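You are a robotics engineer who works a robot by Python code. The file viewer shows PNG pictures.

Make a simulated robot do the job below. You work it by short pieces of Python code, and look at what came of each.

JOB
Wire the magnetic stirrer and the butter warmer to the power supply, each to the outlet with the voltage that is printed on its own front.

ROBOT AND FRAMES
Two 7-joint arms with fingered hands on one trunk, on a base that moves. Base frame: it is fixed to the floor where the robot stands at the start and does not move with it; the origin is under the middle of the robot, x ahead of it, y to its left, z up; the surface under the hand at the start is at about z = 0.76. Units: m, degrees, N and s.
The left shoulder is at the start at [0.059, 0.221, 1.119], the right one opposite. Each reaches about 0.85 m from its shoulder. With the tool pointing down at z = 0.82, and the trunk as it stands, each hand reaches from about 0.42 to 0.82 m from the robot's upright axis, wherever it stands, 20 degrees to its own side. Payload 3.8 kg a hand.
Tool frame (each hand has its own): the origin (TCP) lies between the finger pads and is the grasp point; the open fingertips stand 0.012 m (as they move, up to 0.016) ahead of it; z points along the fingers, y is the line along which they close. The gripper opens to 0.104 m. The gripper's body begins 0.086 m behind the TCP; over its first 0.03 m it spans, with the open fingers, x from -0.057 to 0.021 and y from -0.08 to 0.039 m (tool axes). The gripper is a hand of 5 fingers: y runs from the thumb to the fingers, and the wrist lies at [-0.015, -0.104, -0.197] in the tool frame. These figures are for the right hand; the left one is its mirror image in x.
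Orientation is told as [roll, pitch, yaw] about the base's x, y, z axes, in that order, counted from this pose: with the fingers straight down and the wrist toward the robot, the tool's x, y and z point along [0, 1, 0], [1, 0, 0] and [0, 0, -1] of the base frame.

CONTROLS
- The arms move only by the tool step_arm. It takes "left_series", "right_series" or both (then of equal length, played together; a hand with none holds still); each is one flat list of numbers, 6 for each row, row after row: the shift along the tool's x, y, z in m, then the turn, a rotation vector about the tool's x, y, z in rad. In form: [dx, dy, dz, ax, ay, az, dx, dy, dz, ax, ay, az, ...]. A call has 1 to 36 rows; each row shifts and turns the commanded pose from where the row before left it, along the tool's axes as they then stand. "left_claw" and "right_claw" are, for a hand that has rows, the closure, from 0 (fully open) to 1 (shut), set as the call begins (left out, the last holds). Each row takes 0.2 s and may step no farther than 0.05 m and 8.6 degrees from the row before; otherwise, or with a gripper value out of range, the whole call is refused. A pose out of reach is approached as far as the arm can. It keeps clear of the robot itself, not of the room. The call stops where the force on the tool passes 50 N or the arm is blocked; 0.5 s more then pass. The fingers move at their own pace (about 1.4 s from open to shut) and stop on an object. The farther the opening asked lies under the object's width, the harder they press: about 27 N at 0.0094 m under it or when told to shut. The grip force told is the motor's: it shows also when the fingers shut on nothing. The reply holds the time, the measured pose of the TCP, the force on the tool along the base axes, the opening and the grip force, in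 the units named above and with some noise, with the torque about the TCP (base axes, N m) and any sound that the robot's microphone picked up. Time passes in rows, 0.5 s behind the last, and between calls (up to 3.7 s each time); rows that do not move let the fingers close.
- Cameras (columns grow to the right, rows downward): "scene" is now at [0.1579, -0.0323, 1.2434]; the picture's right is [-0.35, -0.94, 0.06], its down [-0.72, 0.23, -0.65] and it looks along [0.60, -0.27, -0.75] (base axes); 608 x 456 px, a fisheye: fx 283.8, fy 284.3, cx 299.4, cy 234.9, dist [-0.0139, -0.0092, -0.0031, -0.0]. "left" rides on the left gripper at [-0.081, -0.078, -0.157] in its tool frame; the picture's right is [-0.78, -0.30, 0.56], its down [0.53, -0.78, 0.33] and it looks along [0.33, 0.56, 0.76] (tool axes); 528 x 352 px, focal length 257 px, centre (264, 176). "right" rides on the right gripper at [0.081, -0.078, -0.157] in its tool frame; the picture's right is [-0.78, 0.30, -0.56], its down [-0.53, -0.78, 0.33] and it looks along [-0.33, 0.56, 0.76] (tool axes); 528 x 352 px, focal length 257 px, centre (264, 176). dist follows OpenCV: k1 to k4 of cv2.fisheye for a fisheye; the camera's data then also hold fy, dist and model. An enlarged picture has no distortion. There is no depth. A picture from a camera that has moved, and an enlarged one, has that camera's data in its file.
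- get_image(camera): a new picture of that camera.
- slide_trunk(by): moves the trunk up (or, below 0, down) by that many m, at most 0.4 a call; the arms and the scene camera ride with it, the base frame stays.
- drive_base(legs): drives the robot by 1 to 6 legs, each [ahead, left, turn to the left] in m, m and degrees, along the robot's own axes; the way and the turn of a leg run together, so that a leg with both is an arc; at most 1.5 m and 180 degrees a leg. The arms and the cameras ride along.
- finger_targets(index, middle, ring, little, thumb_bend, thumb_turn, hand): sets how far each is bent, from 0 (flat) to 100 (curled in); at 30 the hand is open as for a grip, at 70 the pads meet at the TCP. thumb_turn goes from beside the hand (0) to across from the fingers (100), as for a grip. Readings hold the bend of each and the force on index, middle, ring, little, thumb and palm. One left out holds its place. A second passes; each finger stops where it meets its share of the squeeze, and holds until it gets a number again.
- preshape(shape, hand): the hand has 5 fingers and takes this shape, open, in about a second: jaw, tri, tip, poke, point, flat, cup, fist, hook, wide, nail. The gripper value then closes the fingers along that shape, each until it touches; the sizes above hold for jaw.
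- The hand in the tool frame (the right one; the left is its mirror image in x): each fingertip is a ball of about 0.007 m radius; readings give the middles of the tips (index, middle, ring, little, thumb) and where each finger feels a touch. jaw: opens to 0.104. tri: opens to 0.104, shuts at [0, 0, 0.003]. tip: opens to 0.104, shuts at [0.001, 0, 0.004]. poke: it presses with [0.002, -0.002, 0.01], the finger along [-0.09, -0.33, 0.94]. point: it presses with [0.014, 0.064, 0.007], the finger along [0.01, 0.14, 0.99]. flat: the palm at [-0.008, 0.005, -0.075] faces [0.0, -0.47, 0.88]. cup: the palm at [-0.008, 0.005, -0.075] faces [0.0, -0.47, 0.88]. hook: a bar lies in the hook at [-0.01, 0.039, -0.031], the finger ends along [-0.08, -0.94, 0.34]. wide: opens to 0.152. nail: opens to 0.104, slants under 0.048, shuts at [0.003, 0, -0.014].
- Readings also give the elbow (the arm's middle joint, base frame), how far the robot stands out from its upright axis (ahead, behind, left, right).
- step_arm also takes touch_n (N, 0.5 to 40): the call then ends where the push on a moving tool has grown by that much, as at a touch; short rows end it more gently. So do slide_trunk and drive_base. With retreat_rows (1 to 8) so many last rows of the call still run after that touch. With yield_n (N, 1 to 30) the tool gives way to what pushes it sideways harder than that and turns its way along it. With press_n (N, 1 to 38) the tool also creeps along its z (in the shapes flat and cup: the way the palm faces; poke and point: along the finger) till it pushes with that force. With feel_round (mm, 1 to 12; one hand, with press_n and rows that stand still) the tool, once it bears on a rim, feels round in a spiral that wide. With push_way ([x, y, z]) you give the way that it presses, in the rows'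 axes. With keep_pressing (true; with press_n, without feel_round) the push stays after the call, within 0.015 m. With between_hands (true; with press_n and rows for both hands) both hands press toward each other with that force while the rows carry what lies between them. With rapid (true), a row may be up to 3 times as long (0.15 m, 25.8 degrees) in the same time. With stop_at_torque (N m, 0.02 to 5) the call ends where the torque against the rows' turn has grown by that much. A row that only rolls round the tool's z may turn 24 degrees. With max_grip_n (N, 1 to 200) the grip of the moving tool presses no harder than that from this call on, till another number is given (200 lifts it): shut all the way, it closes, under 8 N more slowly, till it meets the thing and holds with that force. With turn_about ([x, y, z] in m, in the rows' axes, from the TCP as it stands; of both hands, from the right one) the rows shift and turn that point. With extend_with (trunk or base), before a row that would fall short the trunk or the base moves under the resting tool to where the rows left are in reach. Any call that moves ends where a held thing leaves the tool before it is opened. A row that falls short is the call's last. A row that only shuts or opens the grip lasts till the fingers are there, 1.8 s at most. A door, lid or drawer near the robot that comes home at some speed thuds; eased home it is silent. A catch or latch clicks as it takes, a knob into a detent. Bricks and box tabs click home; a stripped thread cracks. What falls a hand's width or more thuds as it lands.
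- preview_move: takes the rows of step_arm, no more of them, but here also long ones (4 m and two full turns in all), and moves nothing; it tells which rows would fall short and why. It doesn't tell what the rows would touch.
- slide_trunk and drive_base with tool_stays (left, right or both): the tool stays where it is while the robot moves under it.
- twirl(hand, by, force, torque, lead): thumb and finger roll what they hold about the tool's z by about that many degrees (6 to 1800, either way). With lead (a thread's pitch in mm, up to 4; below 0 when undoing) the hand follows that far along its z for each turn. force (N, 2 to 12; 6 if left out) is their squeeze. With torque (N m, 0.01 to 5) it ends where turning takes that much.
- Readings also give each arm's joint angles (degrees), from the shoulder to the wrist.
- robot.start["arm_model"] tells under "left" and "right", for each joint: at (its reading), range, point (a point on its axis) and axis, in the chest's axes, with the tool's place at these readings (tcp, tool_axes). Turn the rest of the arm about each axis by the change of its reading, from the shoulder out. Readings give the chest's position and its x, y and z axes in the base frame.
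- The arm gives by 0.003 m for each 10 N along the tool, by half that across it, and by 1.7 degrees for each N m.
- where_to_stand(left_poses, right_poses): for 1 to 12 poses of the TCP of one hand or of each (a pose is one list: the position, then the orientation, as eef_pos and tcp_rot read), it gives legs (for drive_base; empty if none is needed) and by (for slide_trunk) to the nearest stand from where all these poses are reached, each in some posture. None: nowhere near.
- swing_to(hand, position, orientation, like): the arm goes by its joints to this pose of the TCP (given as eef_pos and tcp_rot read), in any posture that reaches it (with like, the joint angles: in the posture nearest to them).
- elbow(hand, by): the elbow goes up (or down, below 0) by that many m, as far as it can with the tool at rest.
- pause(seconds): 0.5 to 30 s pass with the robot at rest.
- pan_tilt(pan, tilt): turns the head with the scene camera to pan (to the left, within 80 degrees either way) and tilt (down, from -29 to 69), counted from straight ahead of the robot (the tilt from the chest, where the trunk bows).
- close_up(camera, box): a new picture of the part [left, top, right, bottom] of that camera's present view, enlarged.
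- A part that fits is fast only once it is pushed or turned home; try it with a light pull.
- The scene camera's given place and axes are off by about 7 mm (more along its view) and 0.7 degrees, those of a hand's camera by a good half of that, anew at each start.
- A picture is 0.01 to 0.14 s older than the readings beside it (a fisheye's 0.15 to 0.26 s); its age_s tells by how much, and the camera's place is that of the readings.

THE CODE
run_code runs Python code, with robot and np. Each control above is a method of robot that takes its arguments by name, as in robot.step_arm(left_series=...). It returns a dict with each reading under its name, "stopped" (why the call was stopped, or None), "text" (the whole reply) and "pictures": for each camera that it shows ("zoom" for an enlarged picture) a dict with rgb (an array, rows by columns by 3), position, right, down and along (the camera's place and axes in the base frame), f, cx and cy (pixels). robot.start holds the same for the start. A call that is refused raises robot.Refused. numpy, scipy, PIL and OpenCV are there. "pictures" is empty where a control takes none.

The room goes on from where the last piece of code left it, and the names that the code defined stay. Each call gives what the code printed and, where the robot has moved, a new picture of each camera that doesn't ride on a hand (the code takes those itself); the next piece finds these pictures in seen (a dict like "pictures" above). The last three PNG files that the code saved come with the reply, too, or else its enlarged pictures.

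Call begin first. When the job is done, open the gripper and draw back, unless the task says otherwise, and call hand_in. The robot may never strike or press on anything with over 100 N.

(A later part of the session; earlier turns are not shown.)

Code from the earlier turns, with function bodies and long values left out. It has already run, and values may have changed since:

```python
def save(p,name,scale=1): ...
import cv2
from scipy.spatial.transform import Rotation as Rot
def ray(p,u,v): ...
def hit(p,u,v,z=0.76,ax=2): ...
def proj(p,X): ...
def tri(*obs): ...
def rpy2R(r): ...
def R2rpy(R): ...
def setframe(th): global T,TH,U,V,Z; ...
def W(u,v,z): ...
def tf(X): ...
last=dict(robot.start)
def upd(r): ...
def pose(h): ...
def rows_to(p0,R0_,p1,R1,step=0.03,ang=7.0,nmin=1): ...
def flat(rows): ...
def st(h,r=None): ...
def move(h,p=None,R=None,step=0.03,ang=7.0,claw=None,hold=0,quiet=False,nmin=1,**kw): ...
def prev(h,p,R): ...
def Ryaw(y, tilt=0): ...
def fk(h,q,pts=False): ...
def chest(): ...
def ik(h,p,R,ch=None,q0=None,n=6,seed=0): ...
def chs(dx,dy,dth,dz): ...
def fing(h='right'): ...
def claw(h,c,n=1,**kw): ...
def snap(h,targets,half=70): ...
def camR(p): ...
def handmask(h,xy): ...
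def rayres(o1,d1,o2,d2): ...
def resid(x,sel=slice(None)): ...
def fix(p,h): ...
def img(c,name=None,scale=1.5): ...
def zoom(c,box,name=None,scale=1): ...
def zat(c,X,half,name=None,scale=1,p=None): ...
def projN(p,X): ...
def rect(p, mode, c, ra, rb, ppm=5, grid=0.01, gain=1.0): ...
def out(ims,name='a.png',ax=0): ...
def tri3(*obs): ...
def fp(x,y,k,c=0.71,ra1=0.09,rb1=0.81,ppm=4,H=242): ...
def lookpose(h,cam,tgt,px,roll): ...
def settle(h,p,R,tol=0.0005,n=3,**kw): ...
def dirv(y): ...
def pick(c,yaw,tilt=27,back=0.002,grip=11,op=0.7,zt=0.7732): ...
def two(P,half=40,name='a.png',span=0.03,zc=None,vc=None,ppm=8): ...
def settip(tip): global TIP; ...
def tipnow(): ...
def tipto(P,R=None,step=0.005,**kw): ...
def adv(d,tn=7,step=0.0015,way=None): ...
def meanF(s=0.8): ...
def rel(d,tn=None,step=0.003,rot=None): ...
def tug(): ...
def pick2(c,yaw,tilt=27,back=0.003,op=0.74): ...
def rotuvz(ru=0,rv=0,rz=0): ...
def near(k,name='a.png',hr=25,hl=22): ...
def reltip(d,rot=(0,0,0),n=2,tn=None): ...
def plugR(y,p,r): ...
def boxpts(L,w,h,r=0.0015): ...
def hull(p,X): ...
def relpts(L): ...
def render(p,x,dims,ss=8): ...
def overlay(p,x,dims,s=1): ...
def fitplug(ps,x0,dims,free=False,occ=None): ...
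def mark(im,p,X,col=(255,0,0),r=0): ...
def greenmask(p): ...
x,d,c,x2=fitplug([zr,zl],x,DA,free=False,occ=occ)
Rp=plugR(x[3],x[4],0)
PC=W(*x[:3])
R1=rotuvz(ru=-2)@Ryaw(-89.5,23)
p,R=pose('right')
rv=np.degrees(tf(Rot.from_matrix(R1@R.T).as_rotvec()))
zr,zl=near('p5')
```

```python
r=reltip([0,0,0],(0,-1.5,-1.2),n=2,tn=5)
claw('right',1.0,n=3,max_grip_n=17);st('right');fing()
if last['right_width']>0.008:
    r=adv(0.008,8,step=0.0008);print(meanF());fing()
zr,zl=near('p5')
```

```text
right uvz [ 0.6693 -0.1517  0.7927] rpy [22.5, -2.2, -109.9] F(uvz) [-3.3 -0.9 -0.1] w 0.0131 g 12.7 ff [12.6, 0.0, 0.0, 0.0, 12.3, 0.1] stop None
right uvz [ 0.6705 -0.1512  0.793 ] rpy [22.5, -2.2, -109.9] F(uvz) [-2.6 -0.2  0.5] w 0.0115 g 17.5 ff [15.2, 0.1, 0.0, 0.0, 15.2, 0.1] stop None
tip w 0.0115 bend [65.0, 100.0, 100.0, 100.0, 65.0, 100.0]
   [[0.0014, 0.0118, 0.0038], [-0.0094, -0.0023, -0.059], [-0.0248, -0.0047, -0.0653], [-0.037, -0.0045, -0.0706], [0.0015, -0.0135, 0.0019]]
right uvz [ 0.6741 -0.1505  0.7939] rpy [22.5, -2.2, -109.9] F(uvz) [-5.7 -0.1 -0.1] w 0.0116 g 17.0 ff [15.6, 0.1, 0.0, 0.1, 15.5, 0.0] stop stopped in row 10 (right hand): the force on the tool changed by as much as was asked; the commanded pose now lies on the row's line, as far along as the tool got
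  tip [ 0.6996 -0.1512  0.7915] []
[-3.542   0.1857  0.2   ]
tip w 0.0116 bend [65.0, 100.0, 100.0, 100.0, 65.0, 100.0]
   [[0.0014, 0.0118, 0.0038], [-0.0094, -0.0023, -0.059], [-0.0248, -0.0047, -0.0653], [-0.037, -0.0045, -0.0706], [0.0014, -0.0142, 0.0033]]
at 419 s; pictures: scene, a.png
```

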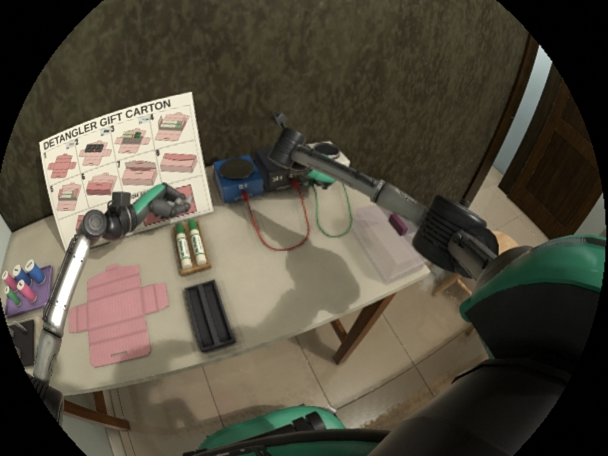

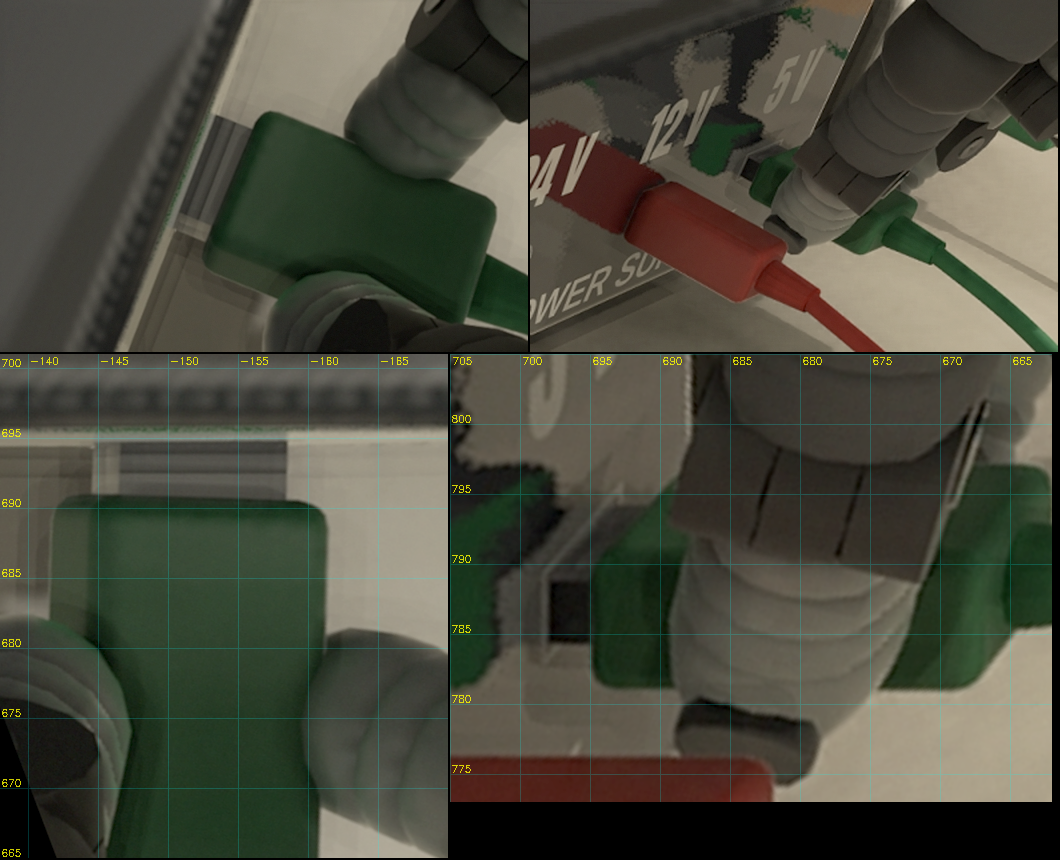

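```python
r=reltip([0,0,0],(0,0,0.8),n=1,tn=5)
r=adv(0.0095,12,step=0.0008);print(meanF());fing()
zr,zl=near('p5')
```

```text
right uvz [ 0.6742 -0.1517  0.7933] rpy [22.4, -2.3, -109.1] F(uvz) [-4.6 -0.3  0.1] w 0.0116 g 16.8 ff [16.4, 0.1, 0.1, 0.0, 15.8, 0.0] stop None
right uvz [ 0.68   -0.1534  0.7939] rpy [22.1, -2.3, -109.2] F(uvz) [-13.9   1.2   1.3] w 0.0122 g 17.3 ff [15.1, 0.0, 0.0, 0.0, 16.8, 0.0] stop None
  tip [ 0.7055 -0.1537  0.7913] ['heard: snap']
[-14.232   1.565   0.   ]
tip w 0.0121 bend [66.0, 100.0, 100.0, 100.0, 64.0, 100.0]
   [[0.0014, 0.0118, 0.0038], [-0.0094, -0.0023, -0.059], [-0.0248, -0.0047, -0.0653], [-0.037, -0.0045, -0.0706], [-0.0011, -0.014, 0.0016]]
at 424 s; pictures: scene, a.png
```

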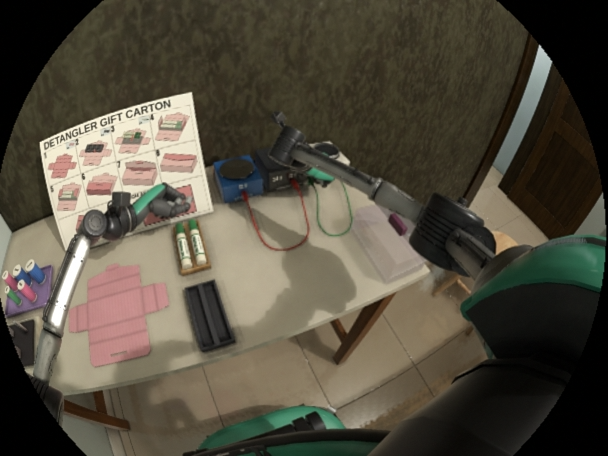

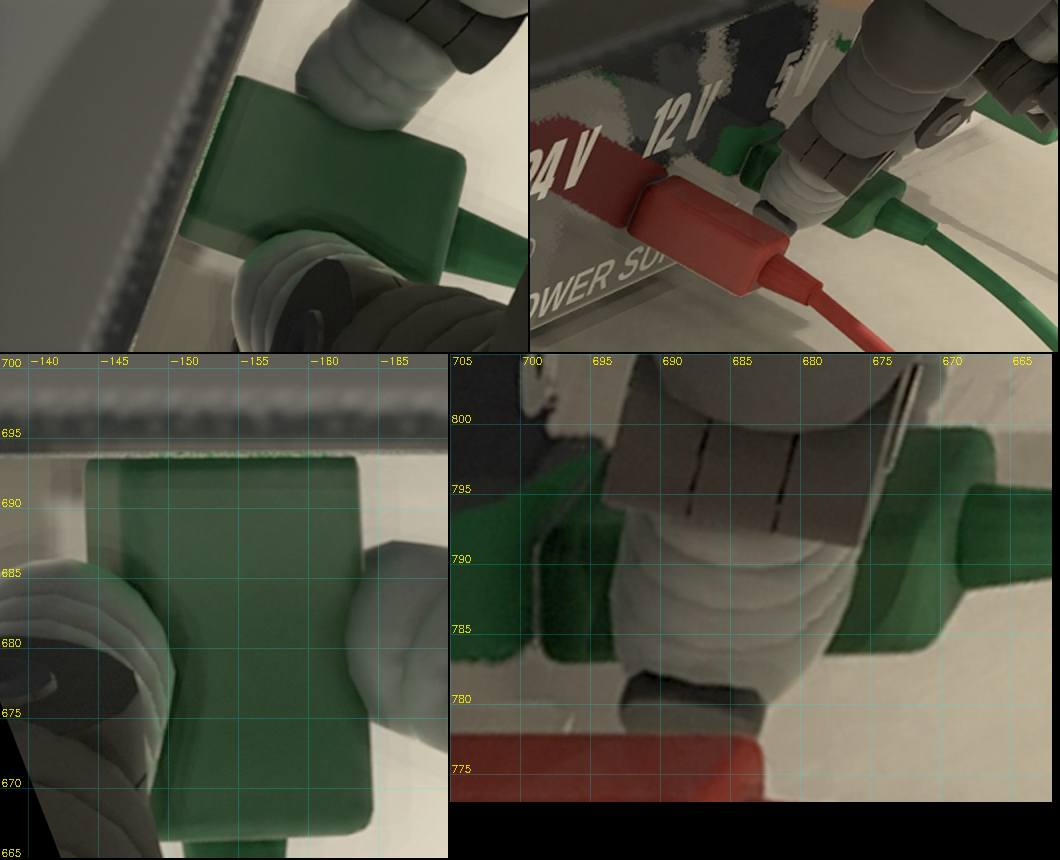

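```python
tug();zr,zl=near('p5','b.png')
adv(0.005,9,step=0.001);print(meanF())
adv(-0.003,8,step=0.001);print(meanF())
claw('right',0.74,n=4);fing()
move('right',pose('right')[0]-0.012*U+0.035*Z,step=0.008)
move('right',W(0.60,-0.28,0.95),Ryaw(-40,20),step=0.03)
sp=img('scene');zs=zat('scene',W(0.56,-0.12,0.765),68,p=sp)
zl=zat('left',W(0.68,-0.11,0.785),70)
out([out([zs['rgb'],rect(zs,'top',0.765,(-0.31,0.08),(0.33,0.71),ppm=1.6,gain=1.2,grid=0.02)],None,ax=1),zl['rgb']]);
```

```text
right uvz [ 0.6795 -0.1519  0.7937] rpy [22.3, -2.3, -109.1] F(uvz) [-10.    0.    1.4] w 0.0122 g 17.5 ff [15.8, 0.1, 0.1, 0.0, 15.9, 0.1] stop None
  tip [ 0.705  -0.1523  0.7912] []
F [-9.8355  0.7162  1.4   ]
right uvz [ 0.678  -0.1521  0.7931] rpy [22.3, -2.4, -109.0] F(uvz) [-5.4 -0.8  0. ] w 0.0122 g 16.7 ff [16.3, 0.0, 0.0, 0.1, 15.1, 0.0] stop None
  tip [ 0.7035 -0.1524  0.7906] []
F [-5.9752 -1.3666 -0.1   ]
right uvz [ 0.6773 -0.1523  0.793 ] rpy [22.5, -2.2, -109.0] F(uvz) [-1.7 -0.8  0.7] w 0.0117 g 17.3 ff [15.8, 0.0, 0.0, 0.0, 15.0, 0.0] stop None
  tip [ 0.7028 -0.1526  0.7906] []
F [-1.9922 -0.0339  1.    ]
right uvz [ 0.6775 -0.1524  0.7934] rpy [22.4, -2.1, -108.8] F(uvz) [-0.8  0.4 -0.2] w 0.0118 g 17.2 ff [15.2, 0.0, 0.0, 0.1, 14.8, 0.0] stop None
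  tip [ 0.703  -0.1526  0.7909] []
F [-0.7576 -1.2025  0.2   ]
right uvz [ 0.6769 -0.1523  0.793 ] rpy [22.5, -2.2, -109.0] F(uvz) [ 0.3 -1.3 -0.2] w 0.0117 g 17.0 ff [15.8, 0.1, 0.0, 0.0, 14.8, 0.1] stop None
  tip [ 0.7024 -0.1526  0.7906] []
F [ 2.0877 -0.5668  0.4   ]
right uvz [ 0.6777 -0.152   0.7924] rpy [22.3, -2.1, -109.2] F(uvz) [-5.1  0.3  1.1] w 0.0117 g 17.1 ff [15.3, 0.1, 0.1, 0.0, 15.4, 0.1] stop None
  tip [ 0.7031 -0.1524  0.7899] []
[-5.5645 -1.0182 -0.4   ]
right uvz [ 0.6771 -0.1519  0.7921] rpy [22.5, -2.2, -109.0] F(uvz) [-2.5 -1.   1.8] w 0.0117 g 16.7 ff [15.6, 0.0, 0.0, 0.1, 15.3, 0.0] stop None
  tip [ 0.7026 -0.1522  0.7897] []
[-3.4785 -0.0039  1.7   ]
tip w 0.0272 bend [59.0, 94.0, 96.0, 97.0, 59.0, 100.0]
   [[0.0014, 0.0205, 0.0049], [-0.0085, -0.0039, -0.0485], [-0.0253, -0.0066, -0.0555], [-0.0349, -0.0091, -0.0615], [-0.0003, -0.0212, 0.0032]]
right uvz [ 0.6649 -0.1514  0.8275] rpy [22.5, -2.2, -109.0] F(uvz) [ 0.  -0.4  0. ] w 0.0272 g 0.1 ff [0.1, 0.0, 0.0, 0.1, 0.0, 0.0] stop None
right uvz [ 0.6028 -0.2801  0.9478] rpy [20.0, 0.1, -58.3] F(uvz) [ 0.4 -1.  -0.3] w 0.0272 g 0.0 ff [0.0, 0.0, 0.0, 0.1, 0.0, 0.0] stop None
at 444 s; pictures: scene, b.png, a.png
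```

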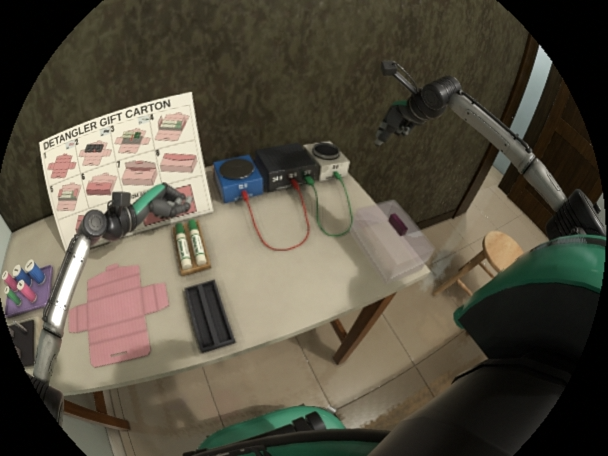

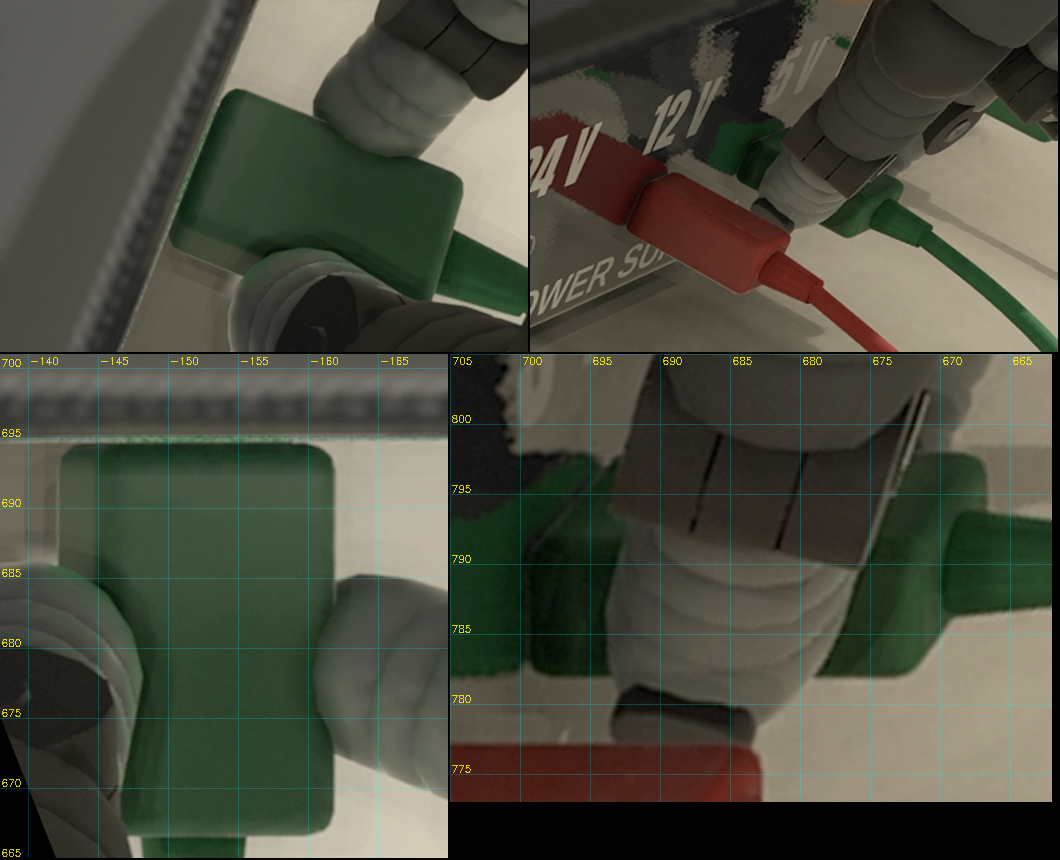

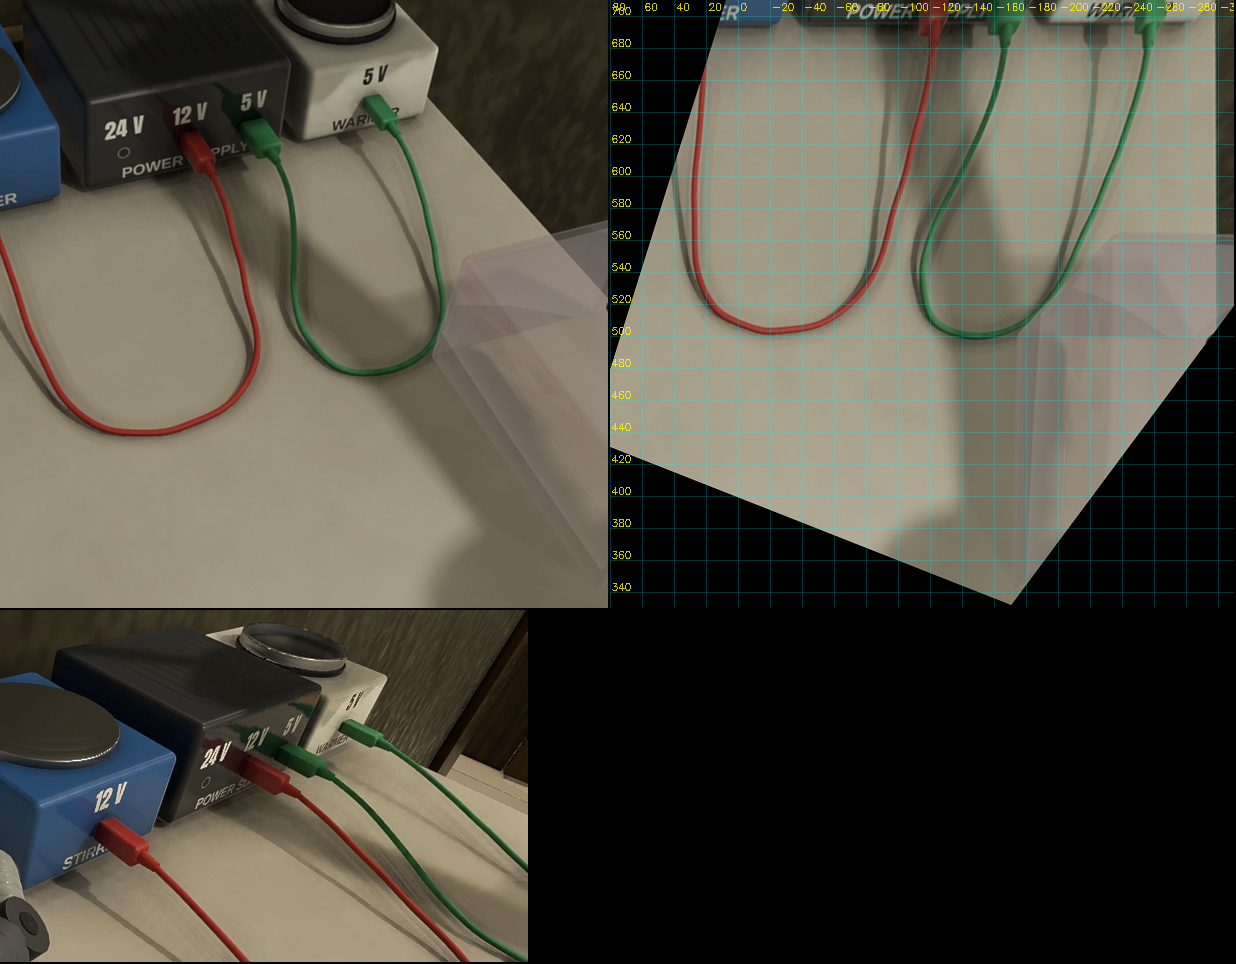

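```python
upd(robot.preshape(shape='tri',hand='right'))
R=Ryaw(90,0);p=W(0.423,-0.229,0.93)
t=prev('right',p,R);print(t[:300])
if t.startswith('every'):
    move('right',p,R,step=0.03,ang=7,claw=0.55);print(last['right_joint angles'],tf(last['right_elbow']))
    print(prev('right',W(0.54,-0.197,0.853),Ryaw(92,0))[:100])
    move('right',W(0.423,-0.229,0.885),R,step=0.015,hold=1)
    zr=zat('right',W(0.423,-0.229,0.858),60);zs=zat('scene',W(0.423,-0.229,0.858),30)
    out([out([zr['rgb'],cv2.resize(zs['rgb'],(352,352))],None,ax=1),out([rect(p_,'top',0.859,(-0.26,-0.20),(0.385,0.46),ppm=5,grid=0.01,gain=1.3) for p_ in (zr,zs)],None,ax=1)]);
```

```text
every row is in reach
right fingertips at the last pose, as now bent (base frame): [[0.337, -0.294, 0.926], [0.352, -0.306, 0.925], [0.348, -0.366, 0.985], [0.358, -0.372, 0.991], [0.308, -0.408, 0.927]]
right uvz [ 0.421  -0.2297  0.9291] rpy [0.0, 0.1, 71.4] F(uvz) [ 1.6 -0.4  0.4] w 0.046 g 0.0 ff [0.0, 0.1, 0.0, 0.0, 0.0, 0.0] stop None
[53.3, 90.0, -42.8, 92.3, 126.9, -89.1, -87.6] [ 0.1069 -0.3169  1.1226]
every row is in reach
right fingertips at the last pose, as now bent (base frame): [[0.451, -0.327, 
right uvz [ 0.4231 -0.2283  0.8855] rpy [0.1, 0.0, 71.3] F(uvz) [0.9 0.6 0.5] w 0.046 g 0.1 ff [0.1, 0.0, 0.0, 0.0, 0.1, 0.0] stop None
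at 451 s; pictures: scene, a.png
```

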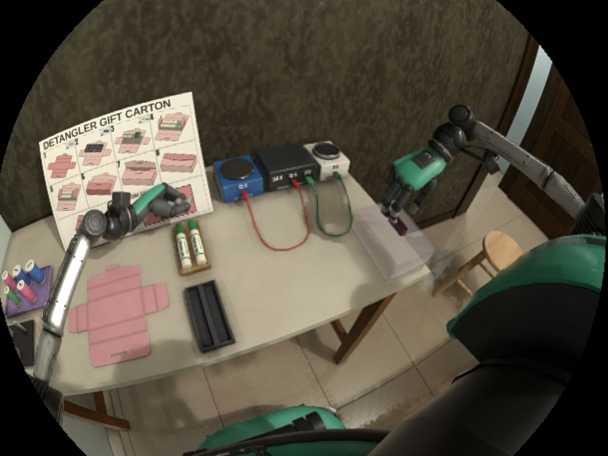

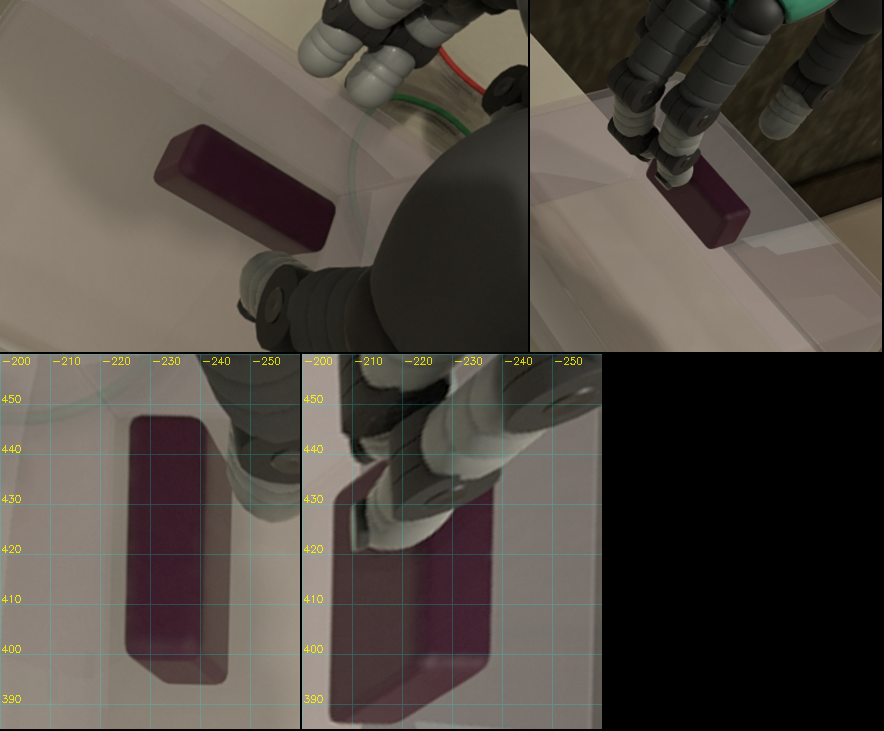

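```python
R=Ryaw(89.3,0)
move('right',W(0.423,-0.2295,0.852),R,step=0.008,touch_n=4,hold=1)
claw('right',1.0,n=6,max_grip_n=18);st('right');fing();print(meanF())
rel([0,0,0.002],step=0.001);print(meanF())
def look(name='a.png'):
    zs=zat('scene',W(0.57,-0.16,0.775),52);zl=zat('left',W(0.60,-0.16,0.78),70)
    out([zs['rgb'],zl['rgb']],name,ax=1);return zs,zl
p,R=pose('right')
r=reltip([0.05,0.012,0],(0,0,0),n=12,tn=4);print(meanF())
look();
```

```text
right uvz [ 0.4224 -0.2297  0.8513] rpy [0.0, 0.0, 71.3] F(uvz) [ 0.6  0.2 -0.7] w 0.046 g 0.1 ff [0.0, 0.1, 0.0, 0.0, 0.0, 0.0] stop None
right uvz [ 0.4223 -0.2299  0.8512] rpy [0.1, 0.0, 71.3] F(uvz) [-0.3 -0.1  0.8] w 0.0082 g 17.7 ff [10.6, 7.0, 0.1, 0.0, 17.6, 0.2] stop None
tri w 0.0082 bend [66.0, 68.0, 100.0, 100.0, 65.0, 100.0]
   [[0.0098, 0.0101, 0.0051], [-0.0095, 0.0117, 0.0024], [-0.0262, -0.0065, -0.0633], [-0.0366, -0.0072, -0.0688], [-0.0003, -0.0157, 0.0035]]
[-1.0111 -0.7601 -0.5   ]
right uvz [ 0.4241 -0.2291  0.8532] rpy [0.1, 0.0, 71.3] F(uvz) [ 0.3  0.4 -1. ] w 0.008 g 17.7 ff [9.9, 7.5, 0.0, 0.1, 17.3, 0.0] stop None
[]
[-0.3786 -0.7594 -1.1   ]
right uvz [ 0.474  -0.218   0.8538] rpy [0.1, 0.0, 71.3] F(uvz) [0.8 0.2 0.3] w 0.0078 g 17.6 ff [10.3, 8.5, 0.0, 0.1, 19.0, 0.0] stop None
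[-0.8221 -0.0642 -1.6   ]
at 462 s; pictures: scene, a.png
```

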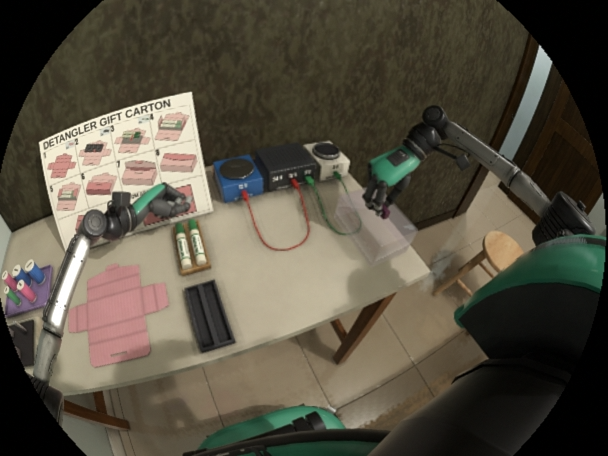

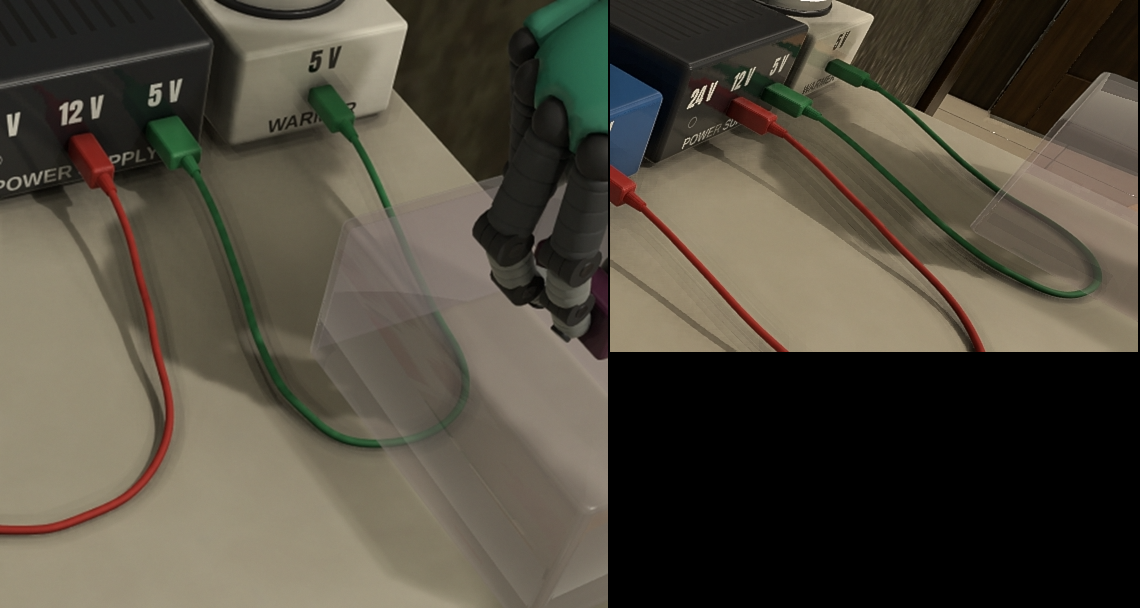

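```python
zl=zat('left',W(0.49,-0.16,0.77),60)
i0=rect(zl,'side',-0.163,(0.38,0.58),(0.75,0.86),ppm=4,grid=0.01,gain=1.3)
rel([0,0,0.015],step=0.004)
reltip([-0.05,-0.012,0],(0,0,0),n=8,tn=4)
zs,zl=look('b.png')
zl=zat('left',W(0.44,-0.17,0.79),60)
out([i0,rect(zl,'side',-0.175,(0.33,0.53),(0.75,0.86),ppm=4,grid=0.01,gain=1.3)]);
```

```text
right uvz [ 0.4745 -0.218   0.8687] rpy [0.1, 0.0, 71.3] F(uvz) [-0.4 -0.8 -0.9] w 0.0077 g 18.1 ff [10.8, 8.0, 0.0, 0.1, 18.9, 0.0] stop None
[]
right uvz [ 0.4239 -0.2302  0.8695] rpy [0.0, 0.0, 71.3] F(uvz) [ 0.5 -0.  -1.2] w 0.0075 g 17.9 ff [11.9, 7.1, 0.1, 0.0, 19.0, 0.0] stop None
at 466 s; pictures: scene, b.png, a.png
```

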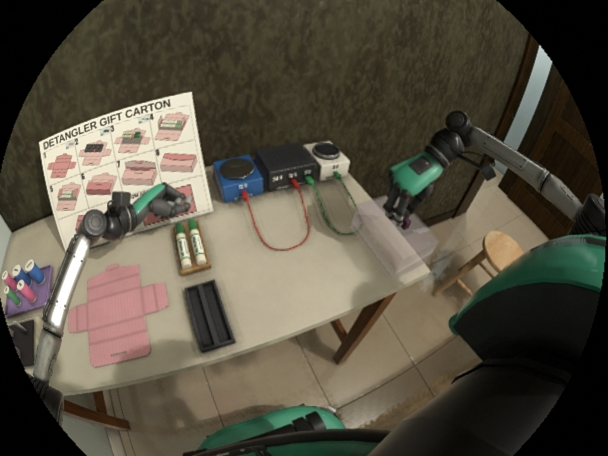

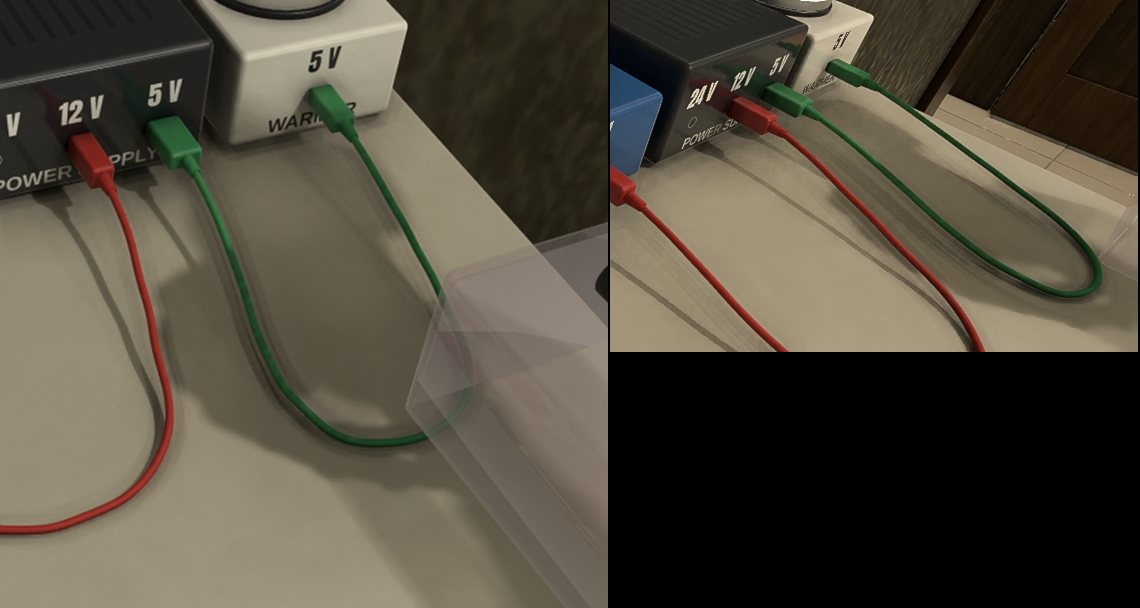

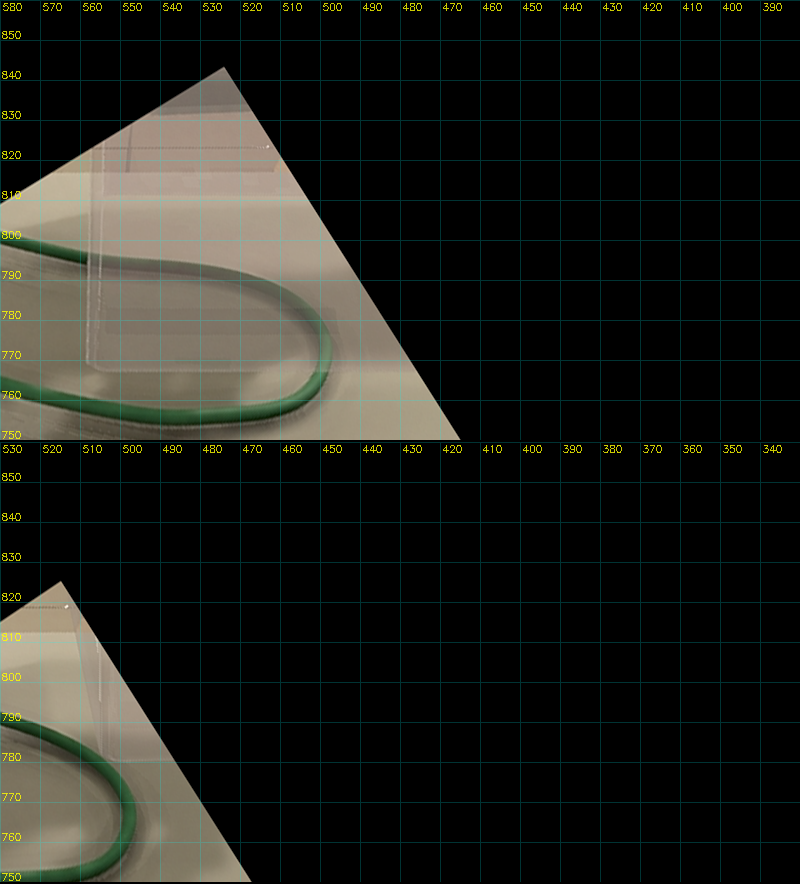

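```python
R=Ryaw(0,0);p=W(0.405,-0.205,0.875)
t=prev('right',p,R);print(t[:200])
if t.startswith('every'):
    move('right',p,R,step=0.01,ang=5,hold=1);print(last['right_joint angles'],tf(last['right_elbow']),prev('right',W(0.405,-0.205,0.85),R)[:100])
    sp=img('scene');zs=zat('scene',W(0.42,-0.2,0.79),65,p=sp)
    out([zs['rgb'],img('right')['rgb']],ax=1)
```

```text
every row is in reach
right fingertips at the last pose, as now bent (base frame): [[0.332, -0.316, 0.87], [0.327, -0.335, 0.87], [0.306, -0.345, 0.939], [0.302, -0.356, 0.945], [0.306, -0.317, 0.871]
right uvz [ 0.4049 -0.2061  0.8734] rpy [0.0, -0.1, -18.9] F(uvz) [-0.2  1.  -2.6] w 0.0075 g 17.6 ff [11.4, 6.9, 0.0, 0.0, 18.3, 0.0] stop None
[1.9, 147.4, -37.3, 133.6, 134.0, 9.7, -1.6] [ 0.1322 -0.1976  1.3525] every row is in reach
right fingertips at the last pose, as now bent (base frame): [[0.332, -0.315,
at 470 s; pictures: scene, a.png
```

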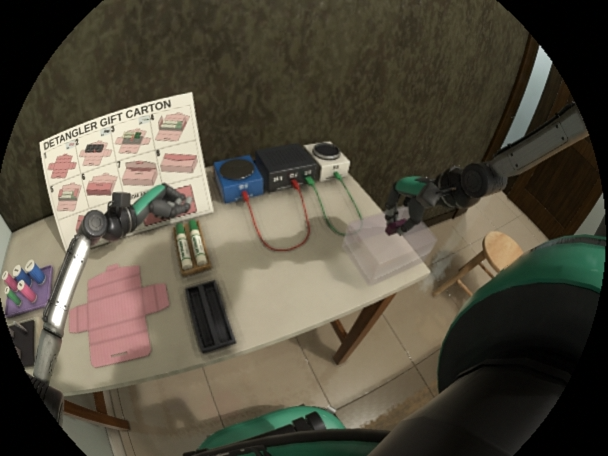

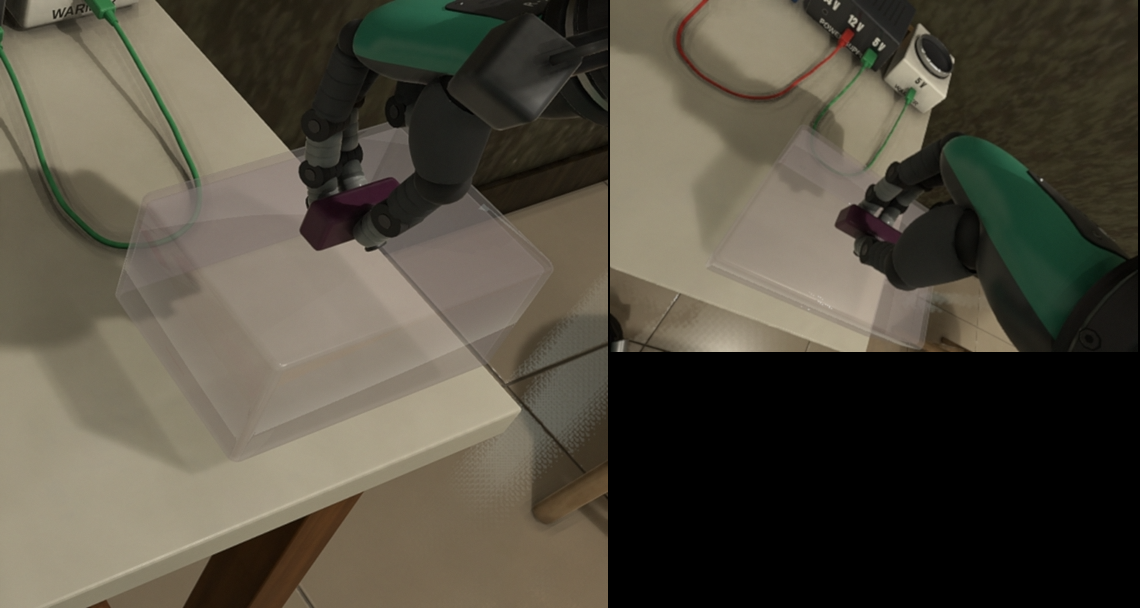

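```python
r=rel([0,0,-0.014],step=0.004)
r=rel([0,0,-0.011],3,step=0.0012);print(meanF())
if meanF()[2]<0.5: rel([0,0,-0.002],3,step=0.001);print(meanF())
claw('right',0.55,n=4);COVP=pose('right')
rel([0,0,0.06],step=0.015)
sp=img('scene');zs=zat('scene',W(0.5,-0.16,0.77),70,p=sp)
out([zs['rgb'],rect(zs,'top',0.763,(-0.32,0.04),(0.31,0.71),ppm=1.5,gain=1.2,grid=0.02)],ax=1)
for y,t in ((0,0),(0,15),(-45,20),(-90,25)):
    for P_ in ((0.615,-0.265,0.78),(0.615,-0.10,0.78),(0.58,-0.02,0.78)):
        o=ik('right',W(*P_),Ryaw(y,t),q0=[58,50,-60,90,20,-80,118],n=1);print(y,t,P_,[(a,b.astype(int).tolist(),np.round(e,2).tolist()) for a,b,e in o[:1]])
```

```text
right uvz [ 0.4055 -0.2057  0.8606] rpy [0.0, 0.0, -18.8] F(uvz) [-0.3  0.5 -2. ] w 0.0075 g 18.2 ff [11.3, 6.9, 0.1, 0.0, 18.5, 0.0] stop None
[]
right uvz [ 0.4058 -0.2049  0.851 ] rpy [0.0, 0.0, -18.8] F(uvz) [ 0.8 -0.5 -0.2] w 0.0071 g 18.1 ff [12.3, 6.9, 0.0, 0.1, 19.4, 0.1] stop stopped in row 11 (right hand): the force on the tool changed by as much as was asked; the commanded pose now lies on the row's line, as far along as the tool got
[]
[ 0.6645 -0.4103 -1.2   ]
right uvz [ 0.4062 -0.2052  0.8512] rpy [-0.1, 0.0, -18.8] F(uvz) [ 0.3  0.2 -0.6] w 0.0065 g 17.8 ff [12.8, 6.5, 0.1, 0.0, 19.3, 0.0] stop stopped in row 3 (right hand): the force on the tool changed by as much as was asked; the commanded pose now lies on the row's line, as far along as the tool got
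[]
[-0.4749  0.4738 -1.5   ]
right uvz [ 0.4056 -0.2052  0.9083] rpy [0.5, -0.1, -18.2] F(uvz) [ 1.2  0.2 -0.4] w 0.0472 g 0.3 ff [0.0, 0.0, 0.1, 0.0, 0.0, 0.1] stop None
[]
0 0 (0.615, -0.265, 0.78) [(67.2, [60, 68, -61, 77, 72, -42, 9], [0.19, -0.29, 1.05])]
0 0 (0.615, -0.1, 0.78) [(49.7, [59, 58, -61, 94, 46, -54, 40], [0.22, -0.26, 1.02])]
0 0 (0.58, -0.02, 0.78) [(38.7, [58, 55, -64, 105, 37, -62, 54], [0.23, -0.25, 1.01])]
0 15 (0.615, -0.265, 0.78) [(64.1, [56, 66, -54, 66, 97, -43, -9], [0.19, -0.28, 1.04])]
0 15 (0.615, -0.1, 0.78) [(54.1, [55, 61, -57, 90, 66, -43, 31], [0.2, -0.27, 1.02])]
0 15 (0.58, -0.02, 0.78) [(40.7, [51, 59, -56, 103, 50, -49, 49], [0.2, -0.26, 1.0])]
-45 20 (0.615, -0.265, 0.78) [(57.0, [44, 69, -47, 87, 43, -47, 79], [0.16, -0.29, 1.03])]
-45 20 (0.615, -0.1, 0.78) [(43.1, [50, 57, -55, 101, 27, -66, 98], [0.21, -0.26, 1.0])]
-45 20 (0.58, -0.02, 0.78) [(34.1, [46, 50, -55, 110, 18, -78, 104], [0.21, -0.23, 0.97])]
-90 25 (0.615, -0.265, 0.78) [(32.5, [43, 53, -39, 87, 16, -83, 122], [0.2, -0.25, 0.97])]
-90 25 (0.615, -0.1, 0.78) [(14.9, [49, 37, -50, 92, 9, -100, 132], [0.25, -0.18, 0.94])]
-90 25 (0.58, -0.02, 0.78) [(5.3, [51, 32, -58, 98, 8, -110, 140], [0.26, -0.16, 0.94])]
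at 482 s; pictures: scene, a.png
```

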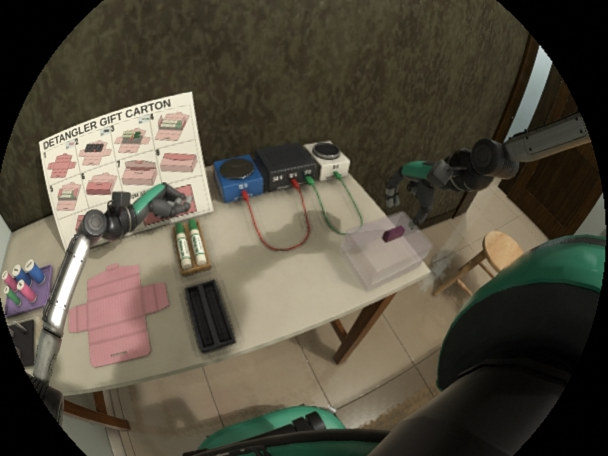

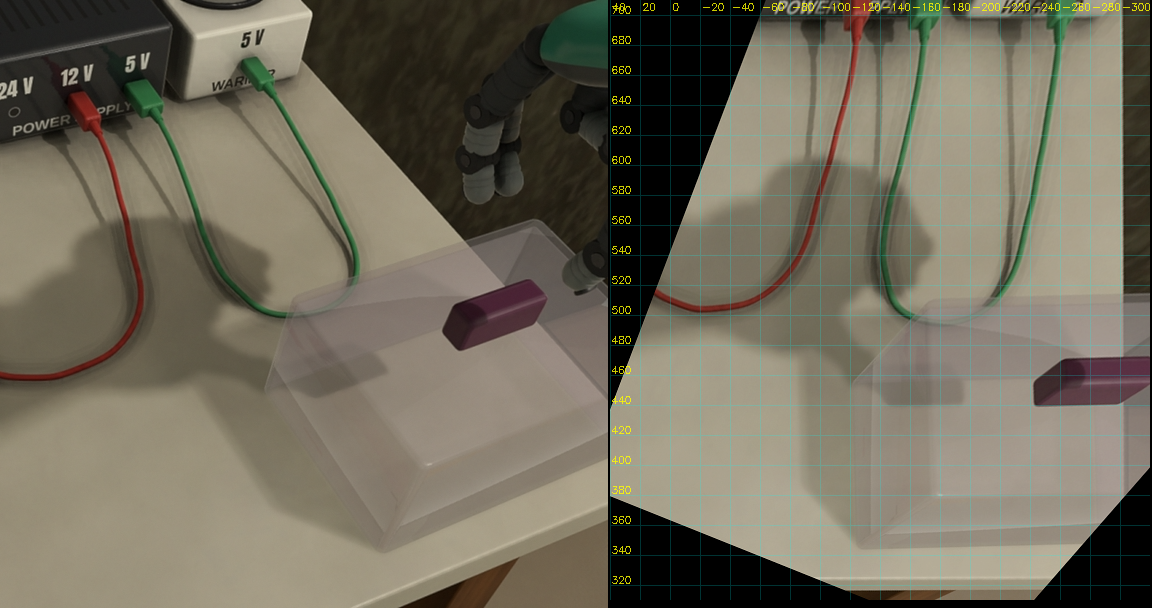

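```python
upd(robot.preshape(shape='tip',hand='right'))
move('right',W(0.50,-0.18,1.0),Ryaw(-20,15),step=0.03,claw=0.72)
o=ik('right',W(0.58,-0.15,0.97),Ryaw(-80,25),q0=[54,44,-51,93,16,-93,132],n=1);print(o)
r=upd(robot.swing_to(hand='right',position=W(0.58,-0.15,0.97).tolist(),orientation=R2rpy(Ryaw(-80,25)).tolist(),like=o[0][1].tolist()));st('right')
R=Ryaw(-95,20)
print(prev('right',W(0.622,-0.149,0.78),R)[:60])
move('right',W(0.622,-0.149,0.81),R,step=0.02,hold=1);print(last['right_joint angles'],tf(last['right_elbow']))
move('right',W(0.622,-0.149,0.776),R,step=0.004,hold=1,touch_n=2.5);fing()
P=W(0.625,-0.149,0.78)
out([zat('right',P,60)['rgb'],zat('left',P,40)['rgb']],ax=1);
```

```text
right uvz [ 0.4994 -0.1808  1.0006] rpy [14.8, -0.2, -38.4] F(uvz) [-0.3 -0.7  0.1] w 0.0298 g 0.0 ff [0.1, 0.1, 0.0, 0.0, 0.1, 0.1] stop None
[(9.7, array([  71.,   62.,  -53.,  113.,   37., -105.,  122.]), array([ 0.2243, -0.2724,  1.0621]))]
right uvz [ 0.5794 -0.15    0.9704] rpy [24.9, -0.3, -98.5] F(uvz) [ 0.3 -1.4 -0.4] w 0.0298 g 0.1 ff [0.0, 0.0, 0.0, 0.1, 0.0, 0.0] stop None
every row is in reach
right fingertips at the last pose, as 
right uvz [ 0.6226 -0.1478  0.8102] rpy [20.0, 0.1, -113.4] F(uvz) [ 0.8 -0.3 -0.4] w 0.0298 g 0.0 ff [0.1, 0.0, 0.0, 0.0, 0.0, 0.1] stop None
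[65.6, 44.6, -63.8, 86.8, 26.6, -100.8, 134.6] [ 0.2713 -0.2118  1.0064]
right uvz [ 0.6223 -0.1502  0.7742] rpy [20.0, 0.1, -113.4] F(uvz) [-0.9  0.3  0.7] w 0.0298 g 0.1 ff [0.1, 0.0, 0.1, 0.0, 0.1, 0.0] stop None
tip w 0.0298 bend [58.0, 93.0, 95.0, 96.0, 59.0, 100.0]
   [[0.0, 0.0209, 0.0034], [-0.0092, -0.0035, -0.0472], [-0.0251, -0.007, -0.0549], [-0.0358, -0.0078, -0.062], [0.0007, -0.0232, 0.0026]]
at 493 s; pictures: scene, a.png
```

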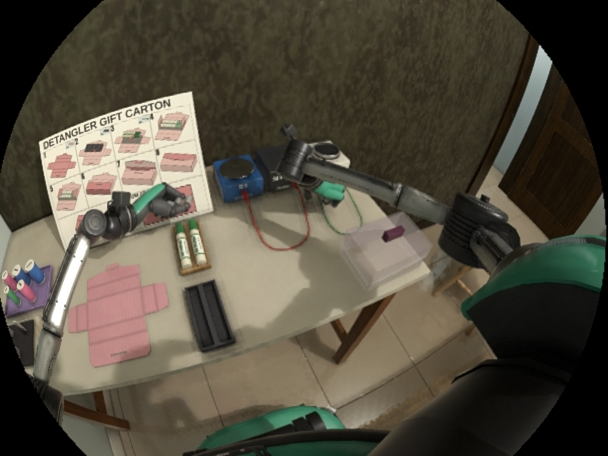

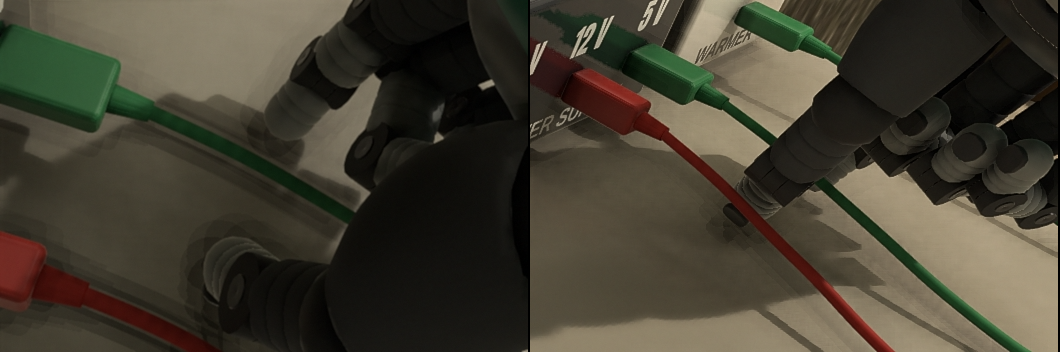

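```python
claw('right',1.0,n=8,max_grip_n=3);st('right');fing()
i0=out([zat('right',P,60)['rgb'],zat('left',P,40)['rgb']],None,ax=1)
r=rel([-0.004,0.004,0.012],2,step=0.003)
r=rel([-0.016,0.012,0.022],2,step=0.004)
P=pose('right')[0]
out([i0,out([zat('right',P,70)['rgb'],zat('left',P,55)['rgb']],None,ax=1)]);
```

```text
right uvz [ 0.6221 -0.1503  0.7744] rpy [20.0, 0.1, -113.4] F(uvz) [-0.4  0.7 -0.8] w 0.0 g 3.3 ff [0.1, 0.1, 0.0, 0.0, 0.0, 0.0] stop None
tip w 0.0 bend [69.0, 97.0, 99.0, 99.0, 70.0, 100.0]
   [[0.0018, 0.0038, 0.0036], [-0.0088, -0.0028, -0.0529], [-0.0256, -0.0065, -0.0611], [-0.0362, -0.0079, -0.0655], [0.0002, -0.0046, 0.0037]]
right uvz [ 0.6217 -0.1474  0.7788] rpy [20.0, 0.1, -113.4] F(uvz) [2.5 0.1 0.2] w 0.0 g 3.1 ff [0.0, 0.0, 0.2, 0.1, 0.0, 0.1] stop stopped in row 4 (right hand): the force on the tool changed by as much as was asked; the commanded pose now lies on the row's line, as far along as the tool got
[]
right uvz [ 0.6209 -0.148   0.7809] rpy [20.0, 0.2, -113.4] F(uvz) [ 0.9 -0.1  0.6] w 0.0 g 2.7 ff [0.0, 0.1, 0.0, 0.1, 0.0, 0.1] stop stopped in row 3 (right hand): the force on the tool changed by as much as was asked; the commanded pose now lies on the row's line, as far along as the tool got
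[]
at 498 s; pictures: scene, a.png
```

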